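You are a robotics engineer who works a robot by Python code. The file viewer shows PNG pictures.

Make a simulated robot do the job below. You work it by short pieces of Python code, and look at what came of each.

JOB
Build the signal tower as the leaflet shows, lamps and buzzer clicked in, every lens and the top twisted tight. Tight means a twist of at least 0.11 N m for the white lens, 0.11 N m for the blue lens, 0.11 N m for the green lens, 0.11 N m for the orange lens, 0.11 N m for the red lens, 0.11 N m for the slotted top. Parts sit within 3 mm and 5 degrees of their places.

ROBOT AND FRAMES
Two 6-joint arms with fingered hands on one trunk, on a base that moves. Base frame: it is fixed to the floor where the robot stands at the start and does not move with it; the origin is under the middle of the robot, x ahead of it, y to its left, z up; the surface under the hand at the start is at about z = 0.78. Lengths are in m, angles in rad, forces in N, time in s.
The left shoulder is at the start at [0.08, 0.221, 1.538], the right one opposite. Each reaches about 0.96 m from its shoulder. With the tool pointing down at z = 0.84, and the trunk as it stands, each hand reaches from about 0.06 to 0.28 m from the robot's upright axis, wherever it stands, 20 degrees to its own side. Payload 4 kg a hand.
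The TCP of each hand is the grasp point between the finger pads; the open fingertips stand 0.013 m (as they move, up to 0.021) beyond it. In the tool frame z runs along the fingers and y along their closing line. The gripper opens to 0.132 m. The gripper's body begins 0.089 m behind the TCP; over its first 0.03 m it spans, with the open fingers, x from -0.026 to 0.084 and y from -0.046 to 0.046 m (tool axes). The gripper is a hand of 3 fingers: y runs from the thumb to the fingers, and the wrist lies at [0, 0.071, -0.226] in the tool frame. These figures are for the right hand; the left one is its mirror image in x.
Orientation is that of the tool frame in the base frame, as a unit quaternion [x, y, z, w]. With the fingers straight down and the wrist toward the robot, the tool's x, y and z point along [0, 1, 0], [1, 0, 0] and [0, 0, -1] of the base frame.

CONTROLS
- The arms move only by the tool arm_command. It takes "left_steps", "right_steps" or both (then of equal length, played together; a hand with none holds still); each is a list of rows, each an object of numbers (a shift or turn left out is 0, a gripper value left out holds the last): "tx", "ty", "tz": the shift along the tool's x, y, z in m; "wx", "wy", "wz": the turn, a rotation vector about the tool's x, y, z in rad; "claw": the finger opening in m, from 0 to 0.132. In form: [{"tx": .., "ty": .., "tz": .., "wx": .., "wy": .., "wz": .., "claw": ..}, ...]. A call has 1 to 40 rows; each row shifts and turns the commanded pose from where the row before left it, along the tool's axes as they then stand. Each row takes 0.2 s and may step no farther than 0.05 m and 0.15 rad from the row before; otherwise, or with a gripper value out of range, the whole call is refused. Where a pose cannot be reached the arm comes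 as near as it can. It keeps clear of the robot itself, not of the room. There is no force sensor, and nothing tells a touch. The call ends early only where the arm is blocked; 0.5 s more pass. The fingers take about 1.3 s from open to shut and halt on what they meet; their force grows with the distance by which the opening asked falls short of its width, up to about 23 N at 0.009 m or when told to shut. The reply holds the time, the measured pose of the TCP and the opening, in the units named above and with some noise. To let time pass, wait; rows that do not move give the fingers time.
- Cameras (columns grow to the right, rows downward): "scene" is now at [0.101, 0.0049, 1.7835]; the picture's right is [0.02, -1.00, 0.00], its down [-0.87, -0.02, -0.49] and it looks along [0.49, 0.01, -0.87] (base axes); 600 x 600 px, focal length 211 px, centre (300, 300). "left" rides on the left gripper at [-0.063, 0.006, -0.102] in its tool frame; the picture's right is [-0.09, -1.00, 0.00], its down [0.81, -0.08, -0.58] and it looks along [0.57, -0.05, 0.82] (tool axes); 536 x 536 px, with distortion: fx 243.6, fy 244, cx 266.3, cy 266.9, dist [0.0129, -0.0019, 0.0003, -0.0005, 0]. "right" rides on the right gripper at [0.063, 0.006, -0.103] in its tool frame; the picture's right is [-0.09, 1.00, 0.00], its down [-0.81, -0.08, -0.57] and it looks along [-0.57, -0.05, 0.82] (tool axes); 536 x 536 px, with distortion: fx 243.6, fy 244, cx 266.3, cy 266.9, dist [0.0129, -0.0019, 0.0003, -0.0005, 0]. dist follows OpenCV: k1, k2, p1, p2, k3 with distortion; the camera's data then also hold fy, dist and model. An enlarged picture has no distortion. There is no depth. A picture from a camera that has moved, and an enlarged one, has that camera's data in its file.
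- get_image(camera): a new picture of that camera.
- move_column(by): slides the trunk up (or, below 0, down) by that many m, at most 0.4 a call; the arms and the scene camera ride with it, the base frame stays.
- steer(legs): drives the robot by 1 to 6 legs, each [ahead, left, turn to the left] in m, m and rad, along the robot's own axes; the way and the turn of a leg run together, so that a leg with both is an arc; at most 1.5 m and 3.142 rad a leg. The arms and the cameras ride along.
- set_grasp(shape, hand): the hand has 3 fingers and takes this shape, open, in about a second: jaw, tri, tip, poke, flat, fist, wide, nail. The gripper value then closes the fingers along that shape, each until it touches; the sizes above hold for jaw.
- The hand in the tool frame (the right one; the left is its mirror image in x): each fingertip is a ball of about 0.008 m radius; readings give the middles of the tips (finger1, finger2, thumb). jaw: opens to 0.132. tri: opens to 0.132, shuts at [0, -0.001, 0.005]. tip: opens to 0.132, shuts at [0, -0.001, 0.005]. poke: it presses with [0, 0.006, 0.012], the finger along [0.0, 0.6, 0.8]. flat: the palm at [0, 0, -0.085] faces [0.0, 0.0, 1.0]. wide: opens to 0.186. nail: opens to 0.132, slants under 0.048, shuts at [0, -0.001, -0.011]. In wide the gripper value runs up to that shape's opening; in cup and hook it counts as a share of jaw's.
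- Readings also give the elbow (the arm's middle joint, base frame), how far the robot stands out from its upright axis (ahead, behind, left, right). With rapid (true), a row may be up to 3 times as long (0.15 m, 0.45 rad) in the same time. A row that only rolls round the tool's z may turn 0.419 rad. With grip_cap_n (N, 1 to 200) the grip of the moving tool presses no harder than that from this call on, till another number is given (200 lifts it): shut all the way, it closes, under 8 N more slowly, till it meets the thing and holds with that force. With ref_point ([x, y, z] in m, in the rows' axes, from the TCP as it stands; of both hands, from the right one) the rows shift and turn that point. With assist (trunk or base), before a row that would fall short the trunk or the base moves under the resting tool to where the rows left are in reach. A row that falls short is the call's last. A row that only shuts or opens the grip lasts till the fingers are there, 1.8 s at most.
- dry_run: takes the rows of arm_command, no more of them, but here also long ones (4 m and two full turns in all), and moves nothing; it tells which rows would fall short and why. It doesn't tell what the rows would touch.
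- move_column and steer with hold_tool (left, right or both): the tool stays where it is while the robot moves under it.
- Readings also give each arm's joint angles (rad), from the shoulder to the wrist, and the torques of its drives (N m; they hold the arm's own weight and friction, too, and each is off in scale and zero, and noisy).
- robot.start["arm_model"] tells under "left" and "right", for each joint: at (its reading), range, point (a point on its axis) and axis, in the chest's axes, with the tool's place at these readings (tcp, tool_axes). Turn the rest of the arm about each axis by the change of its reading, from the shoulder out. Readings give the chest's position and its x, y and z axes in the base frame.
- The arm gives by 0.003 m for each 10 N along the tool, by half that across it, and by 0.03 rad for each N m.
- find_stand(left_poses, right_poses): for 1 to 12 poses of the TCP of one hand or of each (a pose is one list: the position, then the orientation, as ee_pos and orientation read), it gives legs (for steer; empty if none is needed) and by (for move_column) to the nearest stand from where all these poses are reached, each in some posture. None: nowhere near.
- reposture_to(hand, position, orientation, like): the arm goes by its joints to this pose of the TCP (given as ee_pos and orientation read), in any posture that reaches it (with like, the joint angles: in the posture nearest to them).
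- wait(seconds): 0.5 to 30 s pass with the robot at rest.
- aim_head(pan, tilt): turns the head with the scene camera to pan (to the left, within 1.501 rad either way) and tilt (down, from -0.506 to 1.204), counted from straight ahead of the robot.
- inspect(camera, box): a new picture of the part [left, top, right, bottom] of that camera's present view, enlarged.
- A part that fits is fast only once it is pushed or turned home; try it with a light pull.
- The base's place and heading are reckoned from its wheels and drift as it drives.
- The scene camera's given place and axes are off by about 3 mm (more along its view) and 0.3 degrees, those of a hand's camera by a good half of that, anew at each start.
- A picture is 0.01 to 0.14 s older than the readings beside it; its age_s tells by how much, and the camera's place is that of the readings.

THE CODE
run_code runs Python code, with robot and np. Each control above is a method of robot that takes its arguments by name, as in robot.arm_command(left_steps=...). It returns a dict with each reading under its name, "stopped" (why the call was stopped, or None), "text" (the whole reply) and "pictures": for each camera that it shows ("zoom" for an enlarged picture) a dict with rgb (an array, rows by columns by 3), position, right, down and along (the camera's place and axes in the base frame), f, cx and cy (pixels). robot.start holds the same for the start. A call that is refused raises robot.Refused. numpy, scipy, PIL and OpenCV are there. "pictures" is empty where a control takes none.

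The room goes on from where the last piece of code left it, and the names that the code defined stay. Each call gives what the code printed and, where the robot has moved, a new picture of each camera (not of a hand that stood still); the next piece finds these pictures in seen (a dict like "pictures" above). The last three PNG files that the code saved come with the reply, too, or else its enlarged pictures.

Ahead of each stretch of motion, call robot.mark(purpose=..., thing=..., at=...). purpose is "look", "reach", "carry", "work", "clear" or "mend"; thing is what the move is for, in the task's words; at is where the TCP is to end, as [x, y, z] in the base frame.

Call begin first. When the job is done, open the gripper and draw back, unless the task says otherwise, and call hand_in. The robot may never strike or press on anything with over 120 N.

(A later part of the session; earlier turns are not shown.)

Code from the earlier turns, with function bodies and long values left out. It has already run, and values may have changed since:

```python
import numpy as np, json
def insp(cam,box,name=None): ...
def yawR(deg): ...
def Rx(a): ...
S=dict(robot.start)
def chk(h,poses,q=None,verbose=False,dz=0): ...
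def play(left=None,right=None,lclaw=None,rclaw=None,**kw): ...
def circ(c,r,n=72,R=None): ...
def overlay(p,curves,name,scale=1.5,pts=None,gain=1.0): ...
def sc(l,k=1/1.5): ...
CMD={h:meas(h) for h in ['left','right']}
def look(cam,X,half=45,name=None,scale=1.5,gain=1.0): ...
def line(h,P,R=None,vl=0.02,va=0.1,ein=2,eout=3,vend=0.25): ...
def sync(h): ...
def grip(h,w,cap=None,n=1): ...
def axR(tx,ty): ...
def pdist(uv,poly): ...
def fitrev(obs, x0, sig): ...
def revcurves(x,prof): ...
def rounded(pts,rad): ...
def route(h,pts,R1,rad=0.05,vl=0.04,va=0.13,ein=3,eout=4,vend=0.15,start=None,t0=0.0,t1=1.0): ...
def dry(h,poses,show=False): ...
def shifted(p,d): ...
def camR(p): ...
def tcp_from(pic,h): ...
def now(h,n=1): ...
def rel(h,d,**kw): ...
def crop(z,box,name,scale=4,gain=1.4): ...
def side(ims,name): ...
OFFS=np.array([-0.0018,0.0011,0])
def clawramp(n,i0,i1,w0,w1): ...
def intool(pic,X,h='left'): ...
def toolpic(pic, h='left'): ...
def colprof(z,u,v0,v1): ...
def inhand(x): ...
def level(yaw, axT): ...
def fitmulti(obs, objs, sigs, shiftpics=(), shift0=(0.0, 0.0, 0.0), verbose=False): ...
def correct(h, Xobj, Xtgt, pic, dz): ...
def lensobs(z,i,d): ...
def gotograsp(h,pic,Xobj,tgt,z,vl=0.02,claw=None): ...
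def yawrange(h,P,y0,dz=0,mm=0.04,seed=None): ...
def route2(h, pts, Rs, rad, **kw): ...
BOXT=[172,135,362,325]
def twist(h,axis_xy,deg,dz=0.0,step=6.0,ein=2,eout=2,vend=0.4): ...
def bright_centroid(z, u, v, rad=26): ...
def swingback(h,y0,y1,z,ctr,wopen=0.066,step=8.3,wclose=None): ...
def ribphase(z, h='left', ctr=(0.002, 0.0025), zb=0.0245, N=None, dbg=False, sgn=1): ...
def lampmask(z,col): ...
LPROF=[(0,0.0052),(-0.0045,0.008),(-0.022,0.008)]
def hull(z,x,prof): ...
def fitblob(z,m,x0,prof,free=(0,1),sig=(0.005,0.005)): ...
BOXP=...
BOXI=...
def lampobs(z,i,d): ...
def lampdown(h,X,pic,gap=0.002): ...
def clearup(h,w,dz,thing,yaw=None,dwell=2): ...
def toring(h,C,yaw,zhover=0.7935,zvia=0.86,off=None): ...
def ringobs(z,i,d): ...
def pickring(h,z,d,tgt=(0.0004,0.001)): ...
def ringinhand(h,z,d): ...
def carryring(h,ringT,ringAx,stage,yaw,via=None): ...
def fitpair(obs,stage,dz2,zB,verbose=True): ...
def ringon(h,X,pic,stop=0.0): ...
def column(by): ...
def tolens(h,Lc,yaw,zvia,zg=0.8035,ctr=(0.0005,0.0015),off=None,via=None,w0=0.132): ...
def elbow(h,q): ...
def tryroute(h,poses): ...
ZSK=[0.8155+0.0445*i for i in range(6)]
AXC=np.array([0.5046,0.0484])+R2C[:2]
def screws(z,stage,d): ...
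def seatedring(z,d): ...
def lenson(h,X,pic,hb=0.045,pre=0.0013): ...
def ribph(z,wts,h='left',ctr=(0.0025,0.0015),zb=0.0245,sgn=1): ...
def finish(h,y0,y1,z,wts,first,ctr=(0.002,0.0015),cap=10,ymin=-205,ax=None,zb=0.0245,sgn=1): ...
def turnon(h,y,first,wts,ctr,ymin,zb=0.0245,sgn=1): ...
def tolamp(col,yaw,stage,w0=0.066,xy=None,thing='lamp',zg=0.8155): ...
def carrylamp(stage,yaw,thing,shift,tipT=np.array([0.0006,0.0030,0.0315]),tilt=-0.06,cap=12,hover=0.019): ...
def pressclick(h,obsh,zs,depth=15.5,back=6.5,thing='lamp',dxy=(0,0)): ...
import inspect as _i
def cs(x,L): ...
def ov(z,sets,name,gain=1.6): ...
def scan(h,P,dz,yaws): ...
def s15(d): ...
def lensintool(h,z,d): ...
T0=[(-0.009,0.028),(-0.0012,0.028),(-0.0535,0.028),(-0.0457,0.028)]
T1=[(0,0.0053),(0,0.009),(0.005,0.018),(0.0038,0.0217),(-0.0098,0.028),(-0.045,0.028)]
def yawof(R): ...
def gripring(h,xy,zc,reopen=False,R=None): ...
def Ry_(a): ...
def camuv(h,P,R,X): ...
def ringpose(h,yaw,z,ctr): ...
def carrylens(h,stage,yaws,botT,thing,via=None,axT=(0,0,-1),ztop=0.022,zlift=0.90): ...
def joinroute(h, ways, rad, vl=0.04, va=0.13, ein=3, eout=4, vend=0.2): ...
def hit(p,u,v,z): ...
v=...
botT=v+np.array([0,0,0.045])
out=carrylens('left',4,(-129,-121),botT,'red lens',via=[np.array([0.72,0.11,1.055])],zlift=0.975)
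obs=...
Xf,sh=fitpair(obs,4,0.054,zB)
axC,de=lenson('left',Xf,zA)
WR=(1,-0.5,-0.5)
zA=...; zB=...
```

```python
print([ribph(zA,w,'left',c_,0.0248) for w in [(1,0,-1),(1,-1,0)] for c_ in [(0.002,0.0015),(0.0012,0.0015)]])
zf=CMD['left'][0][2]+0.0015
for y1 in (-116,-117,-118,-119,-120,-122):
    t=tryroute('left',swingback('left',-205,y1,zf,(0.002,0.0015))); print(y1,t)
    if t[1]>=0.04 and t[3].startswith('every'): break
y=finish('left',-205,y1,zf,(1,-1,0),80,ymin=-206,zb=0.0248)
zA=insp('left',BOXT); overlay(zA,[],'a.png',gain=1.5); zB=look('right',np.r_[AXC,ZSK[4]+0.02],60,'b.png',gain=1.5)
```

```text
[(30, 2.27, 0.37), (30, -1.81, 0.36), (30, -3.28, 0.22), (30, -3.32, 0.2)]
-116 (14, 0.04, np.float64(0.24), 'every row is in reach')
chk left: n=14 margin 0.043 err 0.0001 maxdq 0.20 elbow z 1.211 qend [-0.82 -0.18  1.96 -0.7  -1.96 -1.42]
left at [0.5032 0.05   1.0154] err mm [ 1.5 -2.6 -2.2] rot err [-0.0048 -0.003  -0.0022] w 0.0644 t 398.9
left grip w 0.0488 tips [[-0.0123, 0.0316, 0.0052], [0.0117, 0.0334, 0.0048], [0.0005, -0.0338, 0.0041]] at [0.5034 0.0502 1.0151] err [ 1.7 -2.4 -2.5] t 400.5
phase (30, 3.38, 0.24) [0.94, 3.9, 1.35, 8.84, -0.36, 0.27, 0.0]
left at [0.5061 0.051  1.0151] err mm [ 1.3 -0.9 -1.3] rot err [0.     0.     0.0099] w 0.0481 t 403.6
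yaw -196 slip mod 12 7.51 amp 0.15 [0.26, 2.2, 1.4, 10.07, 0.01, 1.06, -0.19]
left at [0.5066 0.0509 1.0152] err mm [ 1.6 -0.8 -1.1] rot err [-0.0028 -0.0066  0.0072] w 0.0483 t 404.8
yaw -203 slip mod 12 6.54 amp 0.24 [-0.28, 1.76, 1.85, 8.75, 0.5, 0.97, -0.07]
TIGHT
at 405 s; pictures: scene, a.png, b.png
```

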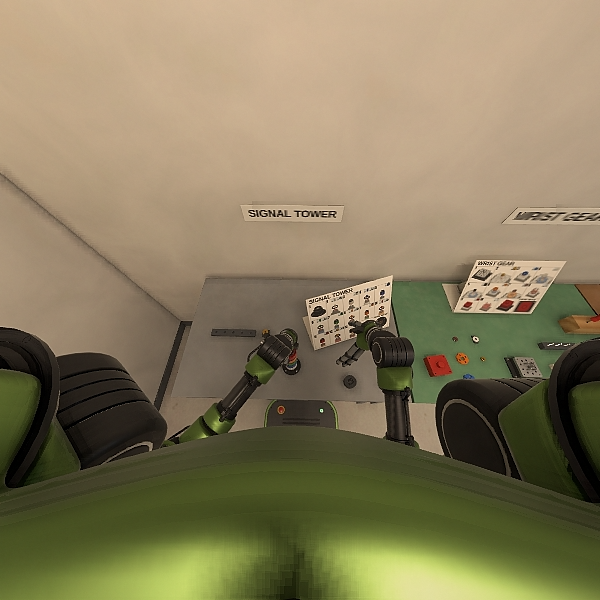

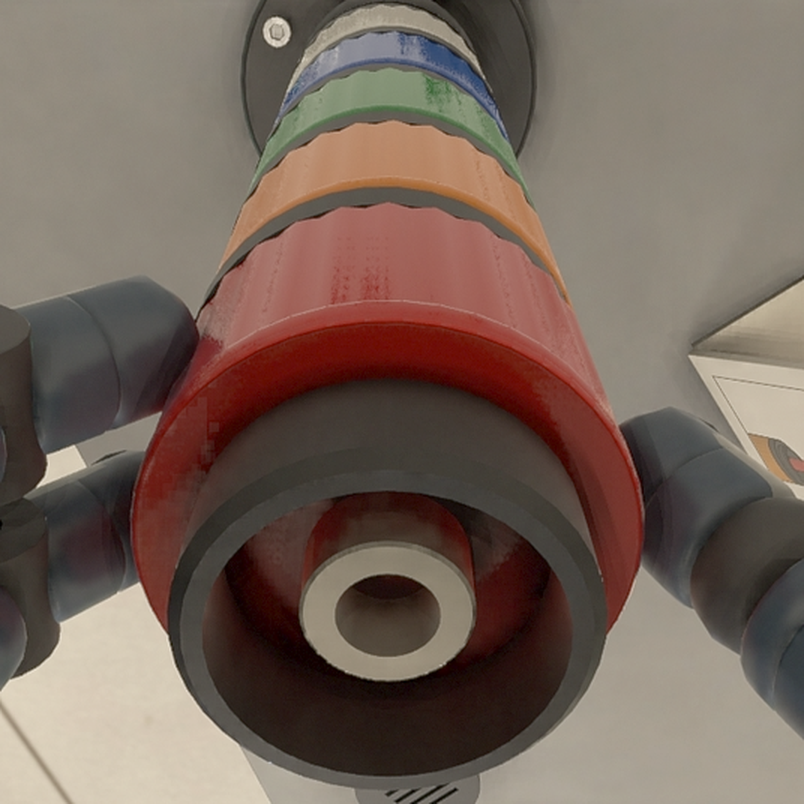

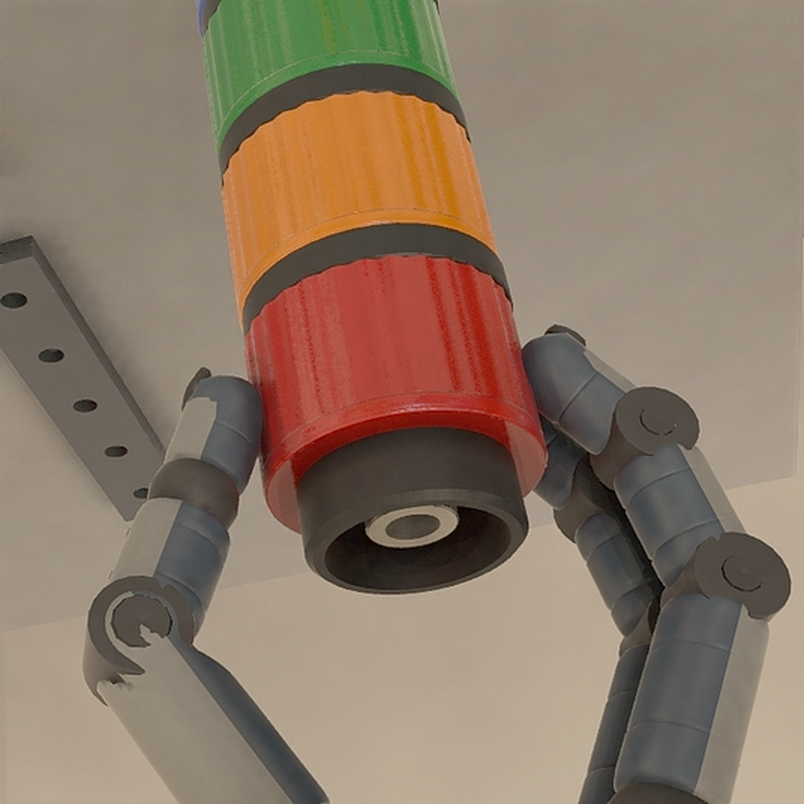

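```python
zZ=look('right',np.array([0.665,0.189,0.797]),16,'b.png',gain=1.5); zZs=look('scene',np.array([0.665,0.189,0.797]),12,'a.png',gain=1.3)
print(LPROF); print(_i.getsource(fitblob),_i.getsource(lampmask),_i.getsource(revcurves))
```

```text
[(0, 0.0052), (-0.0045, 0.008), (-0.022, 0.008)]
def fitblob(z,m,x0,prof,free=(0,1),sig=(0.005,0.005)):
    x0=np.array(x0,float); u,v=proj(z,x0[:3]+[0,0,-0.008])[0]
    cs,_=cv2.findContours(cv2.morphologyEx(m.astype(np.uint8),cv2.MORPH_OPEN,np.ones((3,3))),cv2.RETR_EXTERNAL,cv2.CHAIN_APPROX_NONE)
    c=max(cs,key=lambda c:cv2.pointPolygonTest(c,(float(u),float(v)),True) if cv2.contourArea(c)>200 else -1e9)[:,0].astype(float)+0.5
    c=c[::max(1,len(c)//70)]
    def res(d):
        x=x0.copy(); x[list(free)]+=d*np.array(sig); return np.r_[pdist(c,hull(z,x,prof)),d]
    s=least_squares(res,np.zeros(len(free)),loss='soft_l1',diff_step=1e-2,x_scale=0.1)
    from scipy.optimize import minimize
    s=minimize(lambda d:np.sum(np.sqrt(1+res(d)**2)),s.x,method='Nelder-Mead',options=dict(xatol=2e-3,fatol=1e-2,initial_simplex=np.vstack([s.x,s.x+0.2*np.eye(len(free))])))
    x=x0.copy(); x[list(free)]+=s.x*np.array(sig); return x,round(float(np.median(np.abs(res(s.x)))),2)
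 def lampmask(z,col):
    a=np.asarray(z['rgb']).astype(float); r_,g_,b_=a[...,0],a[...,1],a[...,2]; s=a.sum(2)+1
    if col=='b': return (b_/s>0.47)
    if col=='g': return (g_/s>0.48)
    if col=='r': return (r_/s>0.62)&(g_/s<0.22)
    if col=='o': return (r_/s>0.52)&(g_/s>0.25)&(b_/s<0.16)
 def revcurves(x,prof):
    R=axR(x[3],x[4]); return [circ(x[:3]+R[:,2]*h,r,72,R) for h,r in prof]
at 405 s; pictures: b.png, a.png
```

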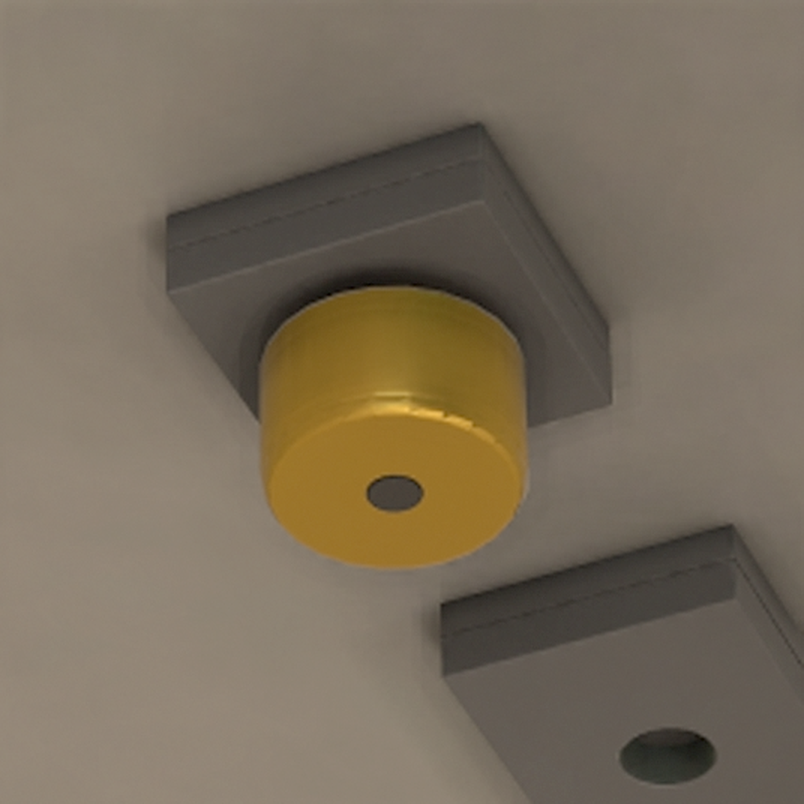

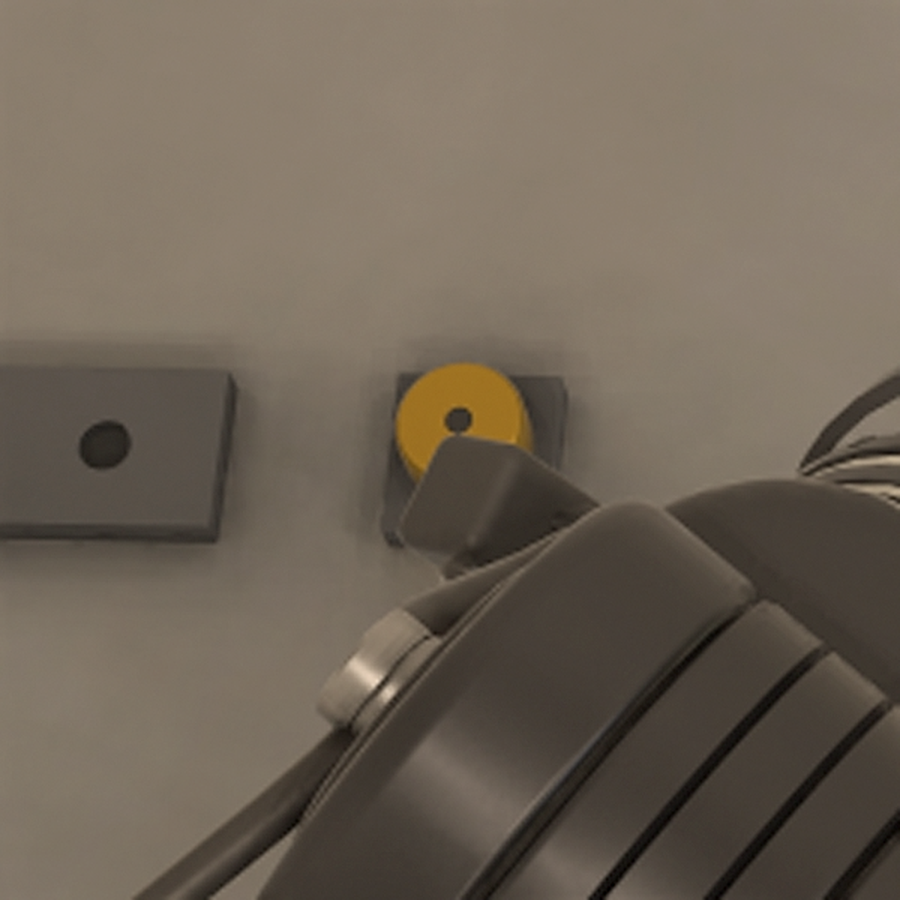

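```python
def buzzobs(z,i,d,H=0.0165,r=0.0137):
    key=dict(c=(0,0),hole=(0,0.003),top=(0,r-0.0008),cyl=(-0.001,r),bot=(-H,r),stem=(-H-0.0065,0.005))
    return [(z,i)+key[n]+(sc(v),) for n,v in d.items()]
dZ=dict(c=[(395,493)],top=[(266,492),(522,492),(395,569),(395,415)],cyl=[(260,480),(529,480)],bot=[(395,285),(260,365),(525,365)])
for H in (0.016,0.017):
  for r_ in (0.0135,0.014):
    Xz,_=fitmulti(buzzobs(zZ,0,dZ,H,r_),[[0.666,0.192,0.8105,0,0]],[[.02,.02,.001,.002,.002]]); print(H,r_,Xz[0])
print('scene',hit(zZs,458/1.5,420/1.5,0.807),OFFS)
```

```text
rms 1.42 shift [0. 0. 0.]
0.016 0.0135 [0.6635 0.1838 0.8143 0.0003 0.0004]
rms 1.02 shift [0. 0. 0.]
0.016 0.014 [0.6658 0.1892 0.8097 0.0004 0.0007]
rms 1.96 shift [0. 0. 0.]
0.017 0.0135 [0.6647 0.1865 0.8121 0.0002 0.0002]
rms 1.44 shift [0. 0. 0.]
0.017 0.014 [0.6663 0.1902 0.809  0.0004 0.0005]
scene [0.668  0.1865 0.807 ] [-0.0018  0.0011  0.    ]
at 405 s; pictures: none, as the robot has not moved
```

```python
STAGE=5; HB=0.016; RB=0.014
robot.mark(purpose='clear',thing='red lens',at=(CMD['left'][0]+[0,0,0.07]).tolist())
grip('left',0.066)
Rg=yawR(-158)@Rx(-0.02); Pg=np.r_[np.array([0.666,0.187])+[-0.003,0.0025],0.8057+0.001+0.003]-(Rg@[0.001,0.0027,0])*[1,1,0]
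p0=CMD['left'][0]
poses=joinroute('left',[(np.r_[p0[:2],1.088],yawR(-193)),(np.r_[Pg[:2],1.01],Rg),(Pg,Rg)],[0.022,0.05],eout=5,vend=0.12); chk('left',poses)
robot.mark(purpose='reach',thing='buzzer',at=Pg.tolist())
if dry('left',poses):
    play(left=poses,lclaw=clawramp(len(poses),8,11,0.066,0.046),grip_cap_n=200)
    zA=insp('left',BOXP); overlay(zA,[],'a.png',gain=1.3); zB=look('right',np.array([0.665,0.189,0.80]),22,'b.png',gain=1.5)
```

```text
left grip w 0.0658 tips [[-0.0117, 0.0414, 0.0059], [0.0119, 0.041, 0.0055], [-0.0002, -0.0416, 0.0039]] at [0.5067 0.0483 1.0149] err [ 1.7 -3.4 -1.4] t 406.5
chk left: n=16 margin 0.186 err 0.0000 maxdq 0.13 elbow z 1.209 qend [-0.15  0.04  1.1  -0.58 -0.62 -2.22]
left at [0.668  0.1883 0.8078] err mm [ 2.9 -3.1 -1.9] rot err [-0.0007  0.0015 -0.0014] w 0.0451 t 410.2
at 410 s; pictures: scene, left, a.png, b.png
```

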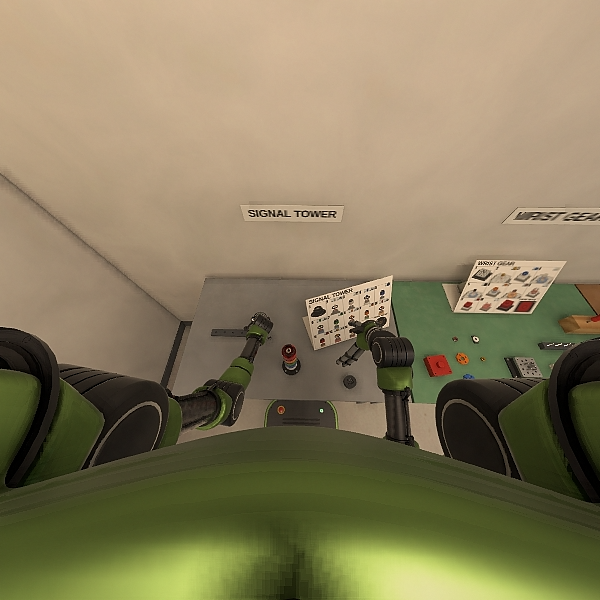

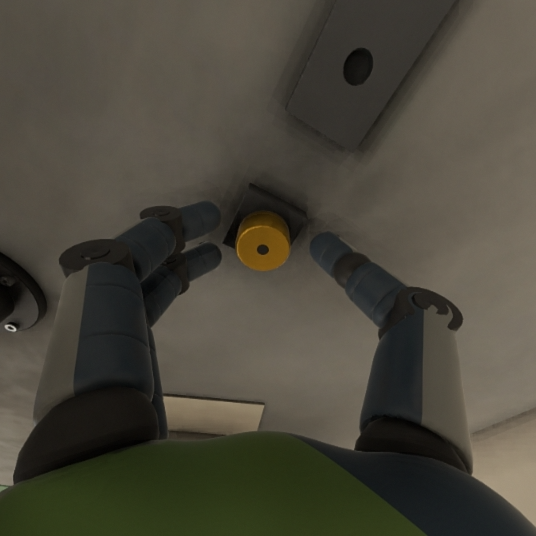

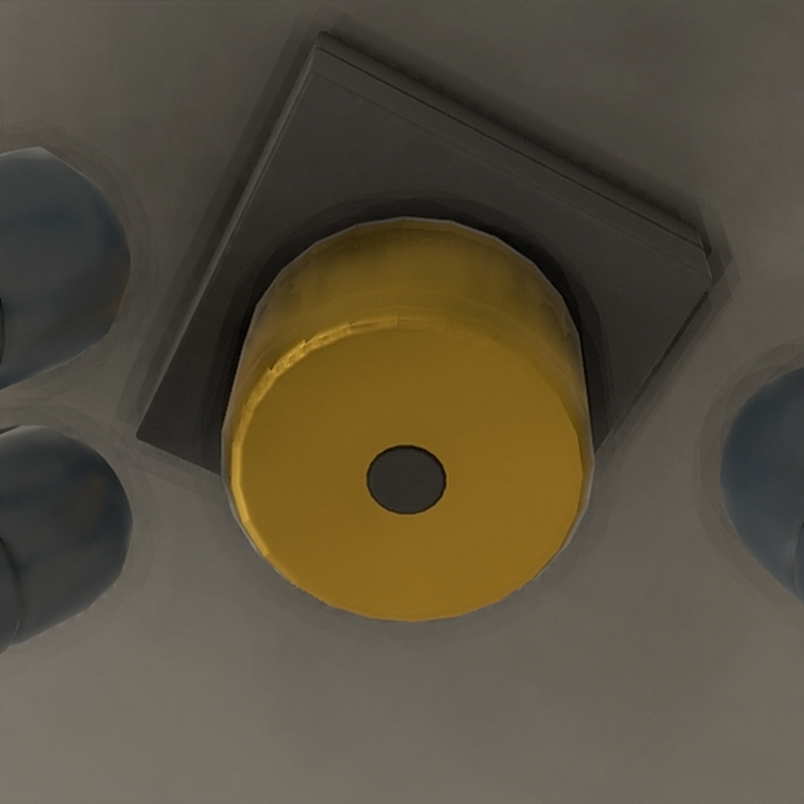

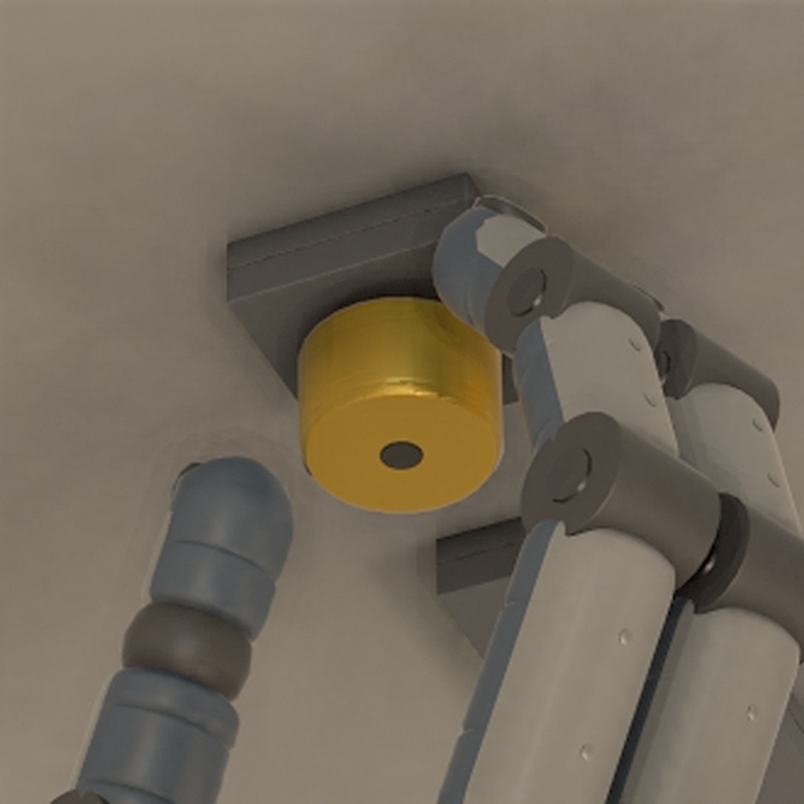

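```python
def buzzobs(z,i,d,H=HB,r=RB):
    key=dict(c=(0,0),hole=(0,0.003),top=(0,r-0.001),cyl=(-0.001,r),bot=(-H,r),stem=(-H-0.0065,0.005))
    return [(z,i)+key[n]+(sc(v),) for n,v in d.items()]
zT=toolpic(zA,'left')
dA=dict(hole=[(367,480),(446,480),(406,445),(406,515)],cyl=[(221,465),(594,465)],top=[(415,621),(400,328)],bot=[(408,217),(250,330),(572,325)])
for H in (0.015,0.016,0.017):
    Xz,_=fitmulti(buzzobs(zT,0,dA,H),[[0,0,0,0,0]],[[.01,.01,.01,.004,.03]],verbose=(H==0.016)); print(H,inhand(Xz[0]))
Xz,_=fitmulti(buzzobs(zT,0,dA,0.016),[[0,0,0,0,0]],[[.01,.01,.01,.004,.03]]); vb=inhand(Xz[0])[0]
# fingertip balls as the readings give them, drawn into the picture
pc,Rc=tcp_from(zA,'left'); cur=[]
for t in S['left_fingertips']:
    c=pc+Rc@np.array(t); d=c-np.array(zA['position']); d/=np.linalg.norm(d); e1=np.cross(d,[0,0,1.]); e1/=np.linalg.norm(e1); e2=np.cross(d,e1)
    cur.append(circ(c,0.008,60,np.stack([e1,e2,d],1)))
zW=insp('left',[182,178,352,298+50]); overlay(zW,cur,'a.png',gain=1.4); print(S['left_fingertips'])
```

```text
rms 1.93 shift [0. 0. 0.]
0.015 (array([0.0002, 0.0023, 0.0026]), array([ 0.0037,  0.0165, -0.9999]))
(0, 0, 0.003) [-0.1 -0.6  0.8  0.1]
(0, -0.001, 0.014) [0.2 0.4]
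(0, 0, 0.013000000000000001) [-0.1 -3.6]
(0, -0.016, 0.014) [ 2.1 -0.7 -0.3]
rms 1.32 shift [0. 0. 0.]
0.016 (array([0.0004, 0.0022, 0.0029]), array([ 0.0029,  0.0139, -0.9999]))
rms 0.99 shift [0. 0. 0.]
0.017 (array([0.0007, 0.0022, 0.0033]), array([ 0.0015,  0.0123, -0.9999]))
rms 1.32 shift [0. 0. 0.]
[[-0.0117, 0.0308, 0.0057], [0.012, 0.0315, 0.0061], [-0.0006, -0.0322, 0.0036]]
at 410 s; pictures: a.png
```

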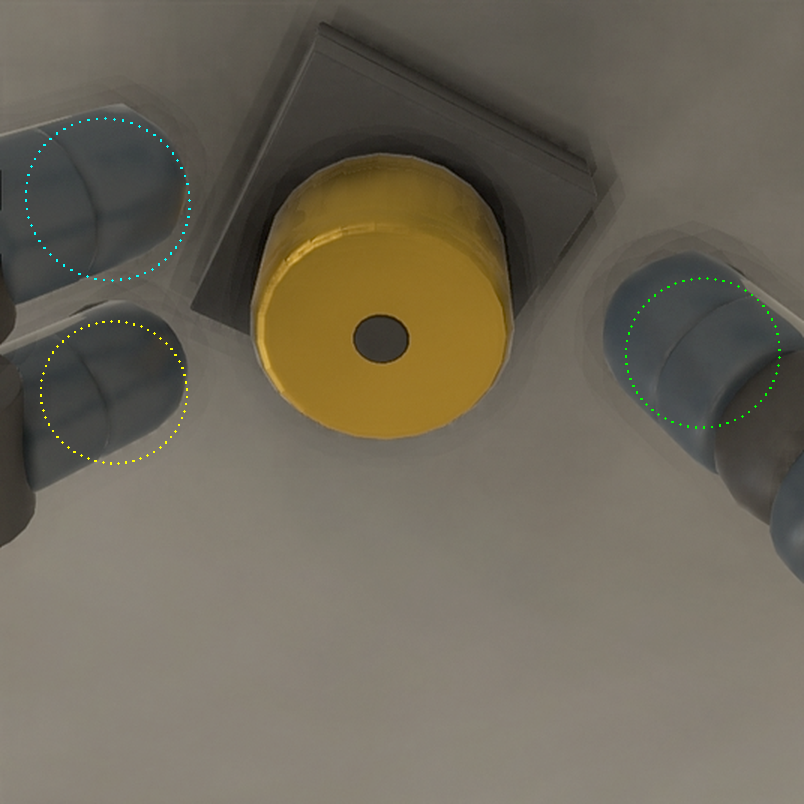

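```python
def ray(p,uv):
    u,v=np.array(uv)/1.5; d=np.array(p['along'])+np.array(p['right'])*(u-p['cx'])/p['f']+np.array(p['down'])*(v-p['cy'])/p['f']; return np.array(p['position']),d/np.linalg.norm(d)
def tri(rs):
    A=sum(np.eye(3)-np.outer(d,d) for o,d in rs); b=sum((np.eye(3)-np.outer(d,d))@o for o,d in rs); X=np.linalg.solve(A,b)
    return X,[round(1000*np.linalg.norm((np.eye(3)-np.outer(d,d))@(X-o)),2) for o,d in rs]
pcW,RcW=tcp_from(zW,'left'); top=pcW+RcW@vb
o,d=ray(zB,(401,455)); shB=(np.eye(3)-np.outer(d,d))@(top-o); print('shift',shB)
zBs=shifted(zB,shB)
for n,a,b in [('thumb',(678,328),(232,515)),('finger2',(116,368),(492,265))]:
    X,e=tri([ray(zW,a),ray(zBs,b)]); print(n,'in tool',RcW.T@(X-pcW),'below top mm',(top-X)[2]*1000,e)
```

```text
shift [-0.0016 -0.0022 -0.0033]
thumb in tool [ 0.0008 -0.0315  0.0109] below top mm 8.678507660394686 [np.float64(0.14), np.float64(0.14)]
finger2 in tool [0.0123 0.0322 0.0112] below top mm 7.862097683889124 [np.float64(0.31), np.float64(0.31)]
at 410 s; pictures: none, as the robot has not moved
```

```python
out=carrylamp(5,-158,'buzzer',vb-np.array([0.001,0.0027,0.0055]),tipT=np.array([0.001,0.0025,0.0055+HB+0.009]),tilt=-0.03,cap=12,hover=0.017)
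if out: zA,zB=out
```

```text
left at [0.6689 0.1893 0.8089] err mm [ 3.5 -2.9 -3.4] rot err [-0.0007  0.0015 -0.0014] w 0.0199 t 411.7
[[-0.0114, 0.0166, 0.0063], [0.0122, 0.0169, 0.005], [-0.0002, -0.0184, 0.0036]]
chk left: n=17 margin 0.306 err 0.0001 maxdq 0.17 elbow z 1.209 qend [-0.79 -0.27  2.24 -0.61 -1.65 -2.12]
left at [0.5098 0.0511 1.0808] err mm [ 4.2 -1.5 -2.9] rot err [ 0.0002 -0.0011 -0.0025] w 0.0189 t 415.6
at 416 s; pictures: scene, left, a.png, b.png
```

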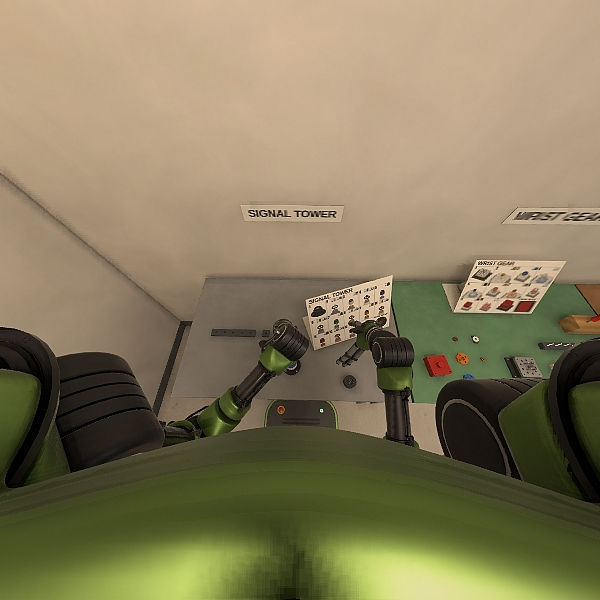

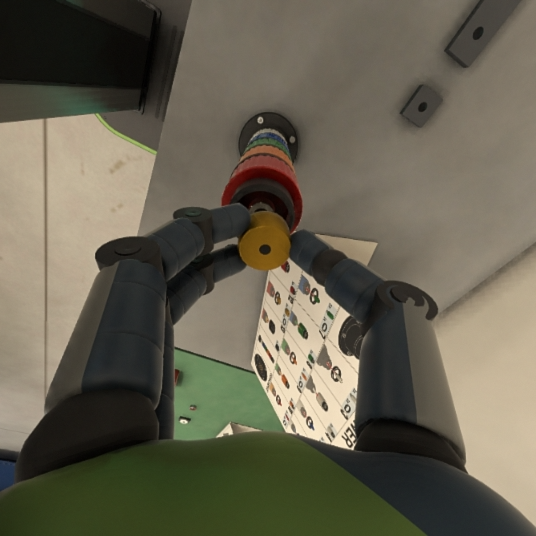

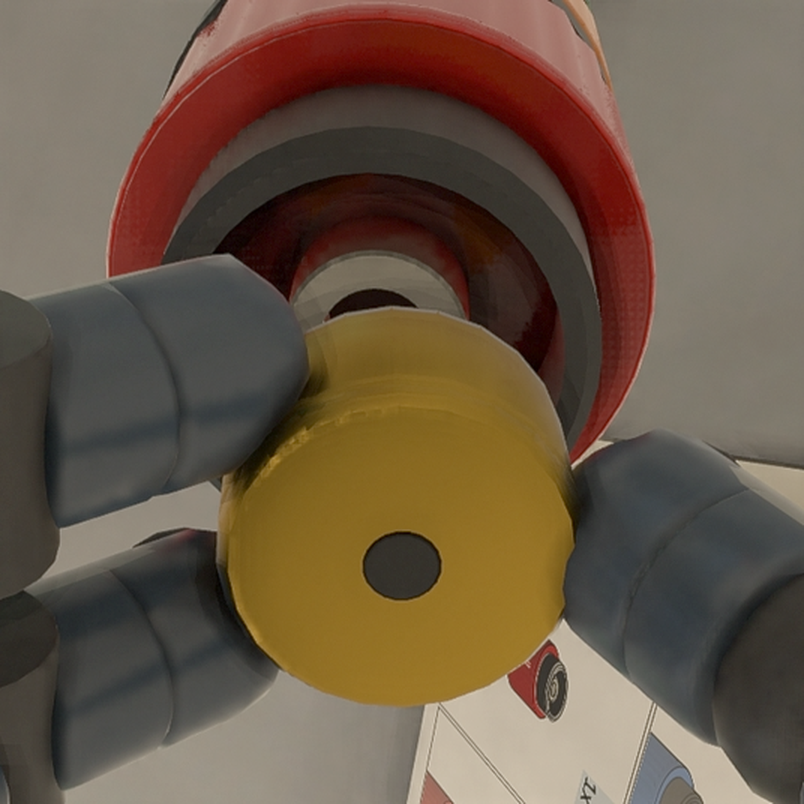

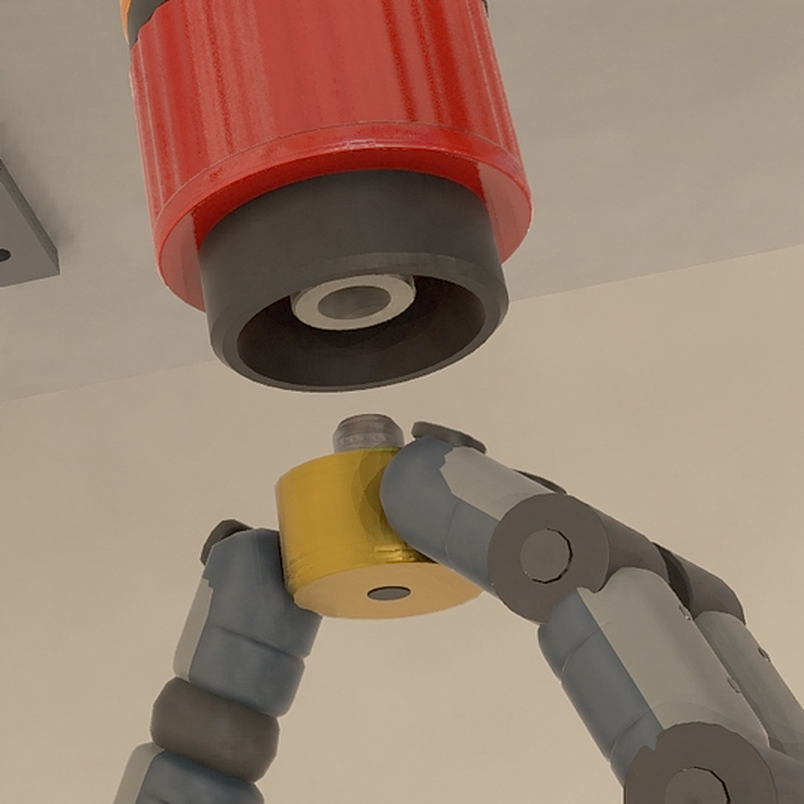

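```python
obsS=lensobs(zA,0,dict(hole=[(375,288),(333,306),(415,304)],sock=[(378,250),(291,305),(468,320)],rimin=[(375,174),(562,340)],rimout=[(375,126),(602,340),(165,255)],neckb=[(378,86)],sh=[(108,255),(656,275)]))
obsS+=lensobs(zB,0,dict(hole=[(318,306),(390,299),(354,286),(354,319)],sock=[(292,307),(416,295),(354,330)],rimout=[(209,338),(509,298),(340,392)],neckb=[(360,171)],sh=[(156,255),(533,212)]))
dA=dict(hole=[(363,566),(441,566),(402,531),(402,601)],cyl=[(219,540),(575,545)],top=[(405,706)],bot=[(400,307),(540,380)])
dB=dict(c=[(389,593)],top=[(385,618),(390,563)],cyl=[(284,585)],bot=[(275,485),(365,449)],stem=[(333,437),(404,433)])
for H in (0.016,0.017,0.018):
    obs=obsS+buzzobs(zA,1,dA,H)+buzzobs(zB,1,dB,H)
    Xf,sh=fitpair(obs,5,0.042,zB,verbose=(H==0.017))
Xf,sh=fitpair(obsS+buzzobs(zA,1,dA,0.017)+buzzobs(zB,1,dB,0.017),5,0.042,zB,verbose=False)
BZC=[(0,0.003),(-0.001,0.014),(-0.017,0.014),(-0.0235,0.005),(-0.0255,0.0035)]
ov(zA,[(cs(Xf[0],T1),'yellow'),(cs(Xf[1],BZC),'cyan')],'a.png'); ov(shifted(zB,sh),[(cs(Xf[0],T1),'yellow'),(cs(Xf[1],BZC),'cyan')],'b.png')
```

```text
rms 1.22 shift [-0.0015 -0.001  -0.0048]
[[ 0.5047  0.0496  1.0339 -0.0007 -0.0025]
 [ 0.5079  0.0517  1.0774  0.0662  0.0343]] offset mm [ 3.2095  2.173  43.534 ]
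(0, 0, 0.0053) [-0.1  0.8 -0.3]
(0, 0, 0.009) [ 0.3 -0.2  1. ]
(0, 0.005, 0.018) [-0.9 -0.7]
(0, 0.0038, 0.0217) [0.3 0.1 0.1]
(0, -0.009, 0.0217) [0.3]
(0, -0.0098, 0.028) [0.8 0.6]
(0, 0, 0.0053) [-0.4  0.  -0.1  0.3]
(0, 0, 0.009) [0.3 0.3 0.2]
(0, 0.0038, 0.0217) [ 0.5 -0.3  1.5]
(0, -0.009, 0.0217) [2.7]
(0, -0.0098, 0.028) [ 0.2 -0.7]
(1, 0, 0.003) [-0.5 -0.2  0.5  0.6]
(1, -0.001, 0.014) [-1.1 -5.8]
(1, 0, 0.013000000000000001) [0.1]
(1, -0.017, 0.014) [-1.   2.1]
(1, 0, 0) [-1.  -0.1]
(1, 0, 0.013000000000000001) [-1.   0.8]
(1, -0.001, 0.014) [0.7]
(1, -0.017, 0.014) [-0.6 -4.6]
(1, -0.0235, 0.005) [0.1 0.4]
rms 1.35 shift [-0.0015 -0.0017 -0.0049]
[[ 0.5048  0.0494  1.0335 -0.0005 -0.0025]
 [ 0.508   0.0515  1.0772  0.0699  0.0418]] offset mm [ 3.24    2.1038 43.7159]
rms 1.89 shift [-0.0015 -0.0021 -0.0052]
[[ 0.5048  0.0493  1.033  -0.0003 -0.0026]
 [ 0.5081  0.0513  1.0769  0.0603  0.0407]] offset mm [ 3.2657  2.0187 43.8836]
rms 1.35 shift [-0.0015 -0.0017 -0.0049]
[[ 0.5048  0.0494  1.0335 -0.0005 -0.0025]
 [ 0.508   0.0515  1.0772  0.0699  0.0418]] offset mm [ 3.24    2.1038 43.7159]
at 416 s; pictures: a.png, b.png
```

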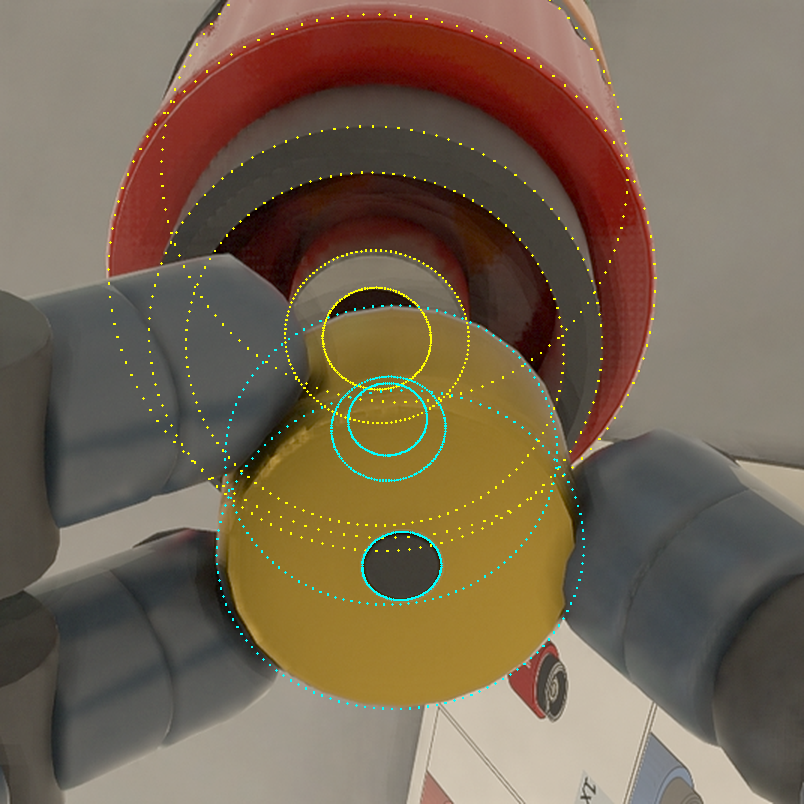

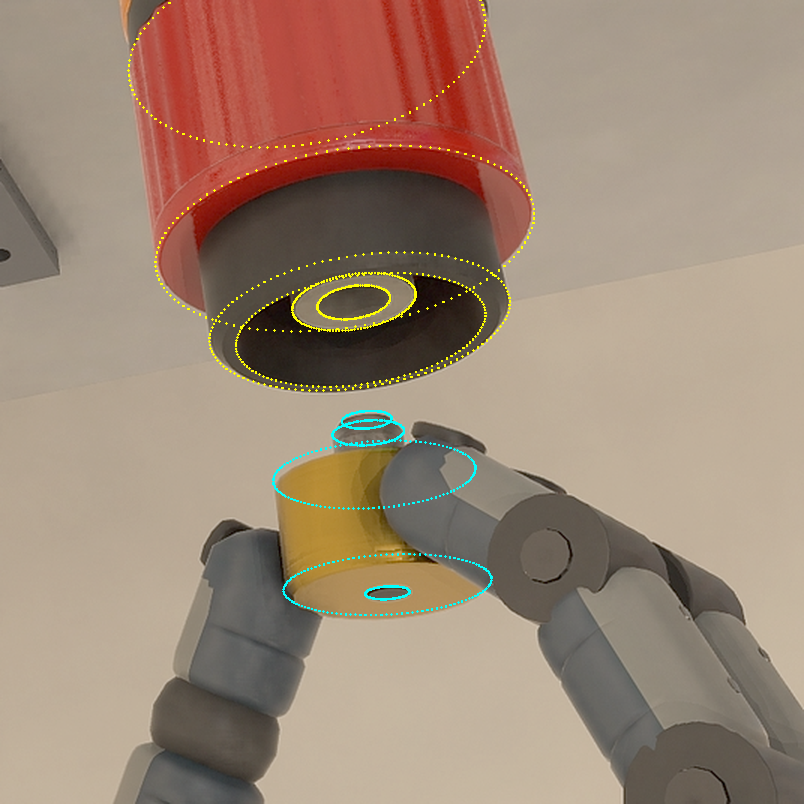

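```python
dA=dict(hole=[(363,566),(441,566),(402,531),(402,601)],cyl=[(219,540)],top=[(405,706)],bot=[(400,307),(540,380)])
Xf,sh=fitpair(obsS+buzzobs(zA,1,dA,0.016)+buzzobs(zB,1,dB,0.016),5,0.042,zB,verbose=False)
lampdown('left',Xf,zA,gap=0.0025-(0.0305-0.025))
zA=insp('left',BOXI); overlay(zA,[],'a.png',gain=1.4); zB=look('right',np.r_[AXC,ZSK[5]+0.005],45,'b.png',gain=1.5)
```

```text
rms 0.74 shift [-0.0016 -0.0011 -0.0044]
[[ 0.5047  0.0496  1.0341 -0.0008 -0.0025]
 [ 0.5079  0.0519  1.0777  0.0662  0.0362]] offset mm [ 3.2388  2.2779 43.543 ]
move [ -3.4925  -2.4167 -15.965 ]
left at [0.5043 0.0485 1.0659] err mm [ 2.2 -1.7 -1.8] rot err [-0.0057 -0.0012  0.    ] w 0.0189 t 417.0
at 417 s; pictures: scene, left, a.png, b.png
```

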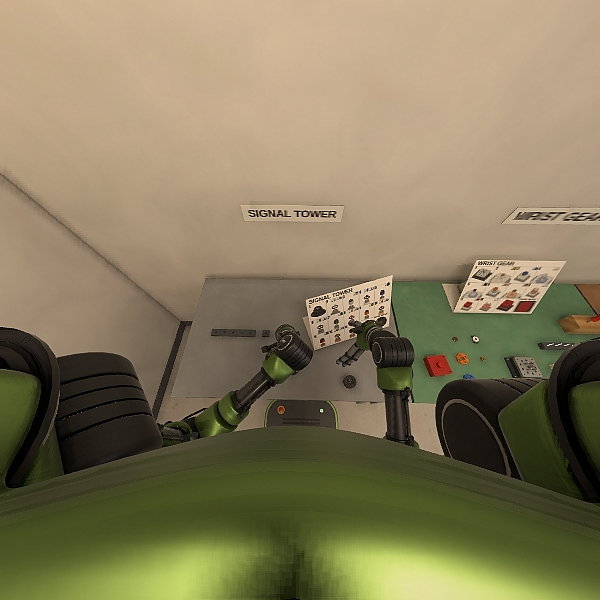

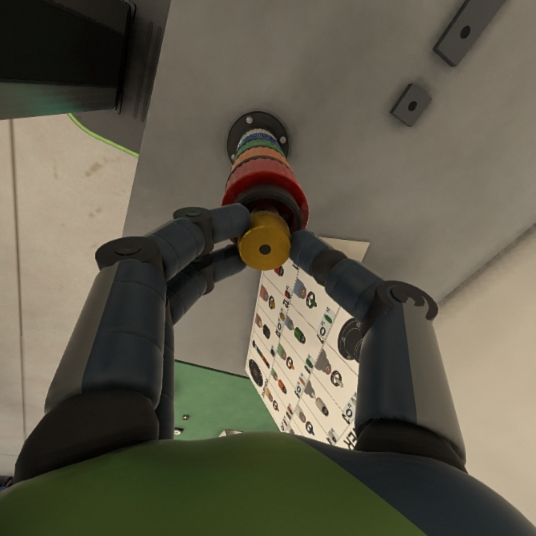

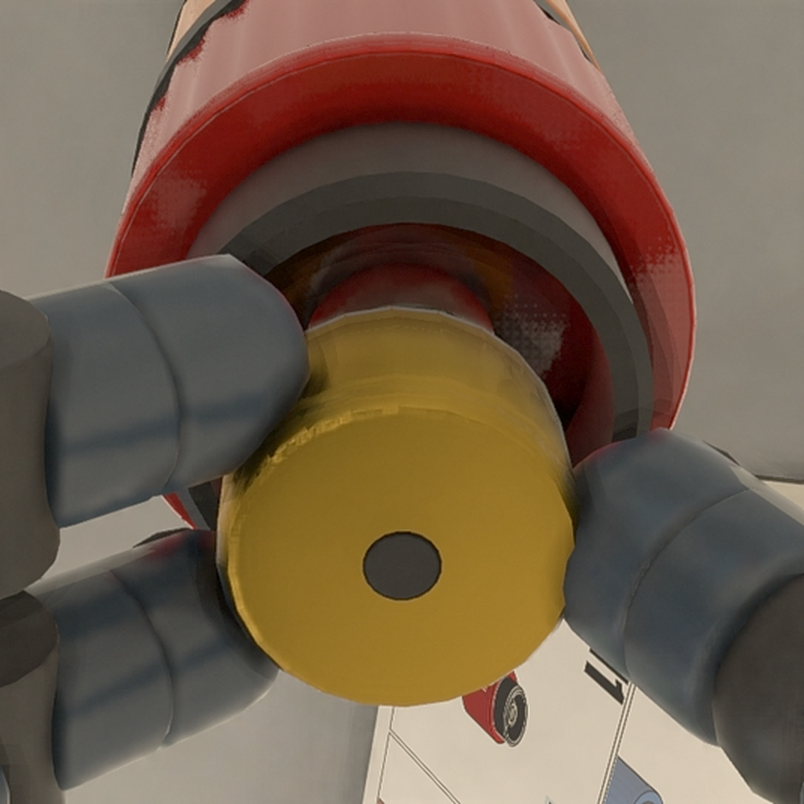

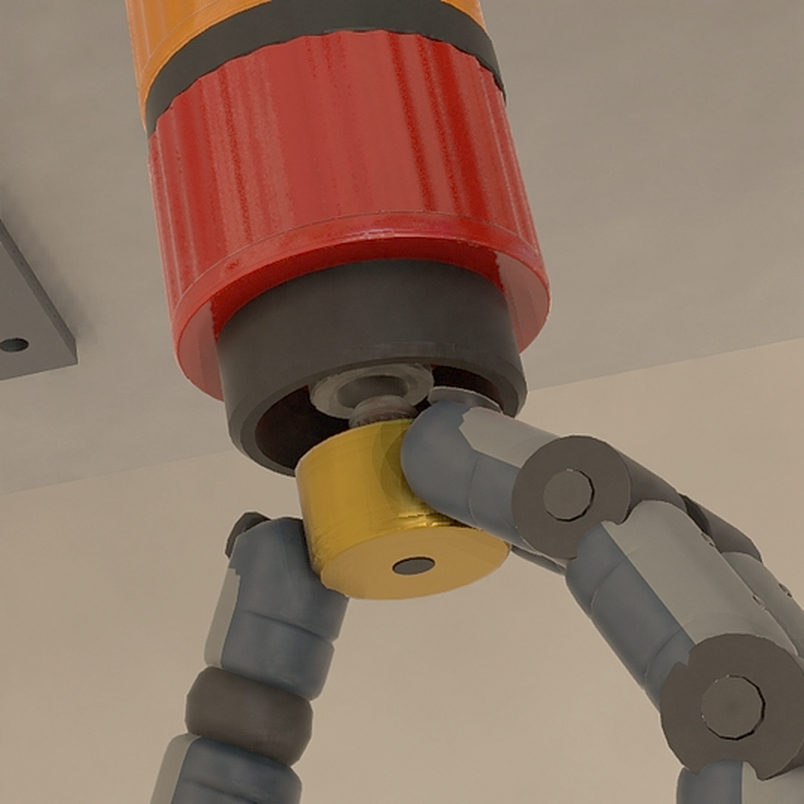

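```python
obsS=lensobs(zA,0,dict(sock=[(395,305)],rimin=[(400,222),(613,420)],rimout=[(400,171),(653,410)],neckb=[(400,122)],sh=[(694,320),(110,268)]))
obsS+=lensobs(zB,0,dict(hole=[(335,395),(407,388),(371,375)],sock=[(309,396),(433,384)],rimout=[(226,425),(526,385)],neckb=[(378,259)],sh=[(174,345),(551,302)]))
dB=dict(c=[(413,566)],top=[(405,599),(410,528)],cyl=[(311,565),(511,545)],bot=[(296,472),(385,420)],stem=[(350,422),(417,412)])
Xf,sh=fitpair(obsS+buzzobs(zA,1,dA,0.016)+buzzobs(zB,1,dB,0.016),5,0.028,zB)
tip=Xf[1][:3]-0.025*axR(*Xf[1][3:])[:,2]-Xf[0][:3]; print('tip',tip*1000)
BZC=[(0,0.003),(-0.001,0.014),(-0.016,0.014),(-0.0225,0.005),(-0.025,0.0035)]
zBs=shifted(zB,sh); ov(zBs,[(cs(Xf[0],T1),'yellow'),(cs(Xf[1],BZC),'cyan')],'b.png')
for n,a,b in [('thumb',(672,535),(277,573)),('finger2',(188,622),(457,456))]:
    X,e=tri([ray(zA,a),ray(zBs,b)]); print(n,'rel socket mm',(X-Xf[0][:3])*1000,'below top',(Xf[1][2]-X[2])*1000,e)
```

```text
(0, 0, 0.009) [-0.7]
(0, 0.005, 0.018) [-0.3  0.2]
(0, 0.0038, 0.0217) [0.2 0.3]
(0, -0.009, 0.0217) [1.3]
(0, -0.0098, 0.028) [-1.6 -0.6]
(0, 0, 0.0053) [-0.1  0.4 -1.7]
(0, 0, 0.009) [0.3 0.4]
(0, 0.0038, 0.0217) [ 0.7 -0.3]
(0, -0.009, 0.0217) [1.8]
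(0, -0.0098, 0.028) [-0.3 -0.2]
(1, 0, 0.003) [ 0.1 -1.   0.3  0.9]
(1, -0.001, 0.014) [-0.9]
(1, 0, 0.013000000000000001) [0.3]
(1, -0.016, 0.014) [0.6 0.3]
(1, 0, 0) [-0.6 -0.9]
(1, 0, 0.013000000000000001) [-0.6 -0.1]
(1, -0.001, 0.014) [-0.1 -1.2]
(1, -0.016, 0.014) [-1.   0.2]
(1, -0.0225, 0.005) [0.6 0.3]
rms 0.75 shift [-0.0026 -0.0021 -0.004 ]
[[ 0.5045  0.0487  1.034   0.0009 -0.0004]
 [ 0.5034  0.0479  1.0627  0.0018  0.0016]] offset mm [-1.0347 -0.7968 28.6572]
tip [-1.0803 -0.8366  3.6573]
thumb rel socket mm [18.9948  7.8809 22.5515] below top 6.105727028937968 [np.float64(0.17), np.float64(0.17)]
finger2 rel socket mm [-11.6401 -17.2097  21.1381] below top 7.519090324339617 [np.float64(0.55), np.float64(0.55)]
at 417 s; pictures: b.png
```

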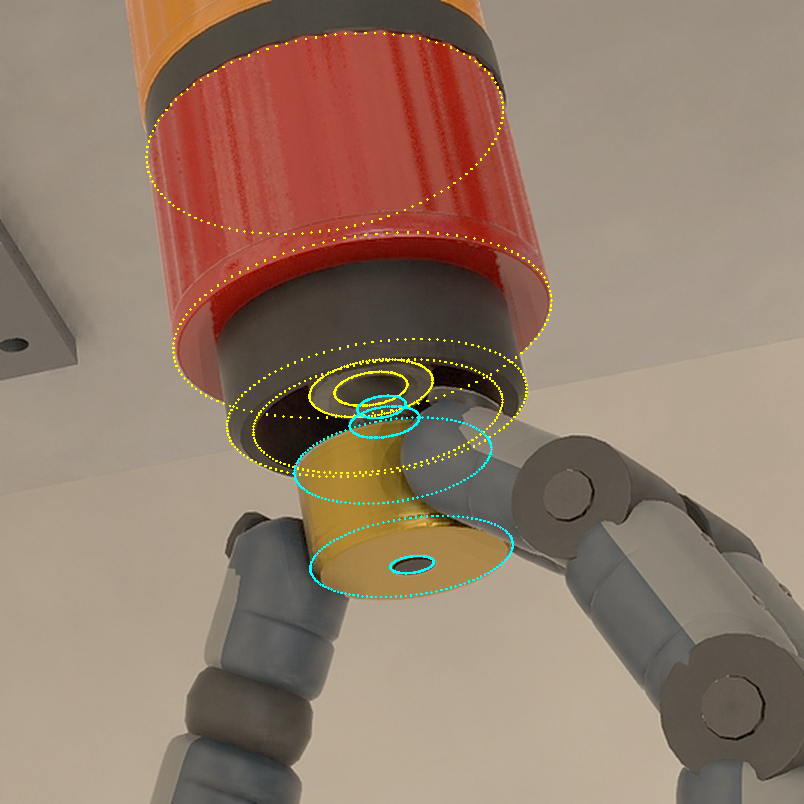

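```python
p0,R0=CMD['left']; p0=p0+np.array([1.05,0.8,0])/1000
ds=[0.3,1.2,2.6,4.2,5.6,6.7,7.3]
play(left=[(p0-[0,0,d/1000],R0) for d in ds]); print(S['left_joint torques'])
zB1=look('right',np.r_[AXC,ZSK[5]+0.005],45,'a.png',gain=1.5)
```

```text
left at [0.5054 0.0495 1.0598] err mm [ 2.3 -1.5 -0.6] rot err [-0.0057 -0.0012  0.    ] w 0.0189 t 418.5
[-0.38, 2.35, 1.8, 7.72, -0.19, 0.47, 0.09]
at 419 s; pictures: scene, left, a.png
```

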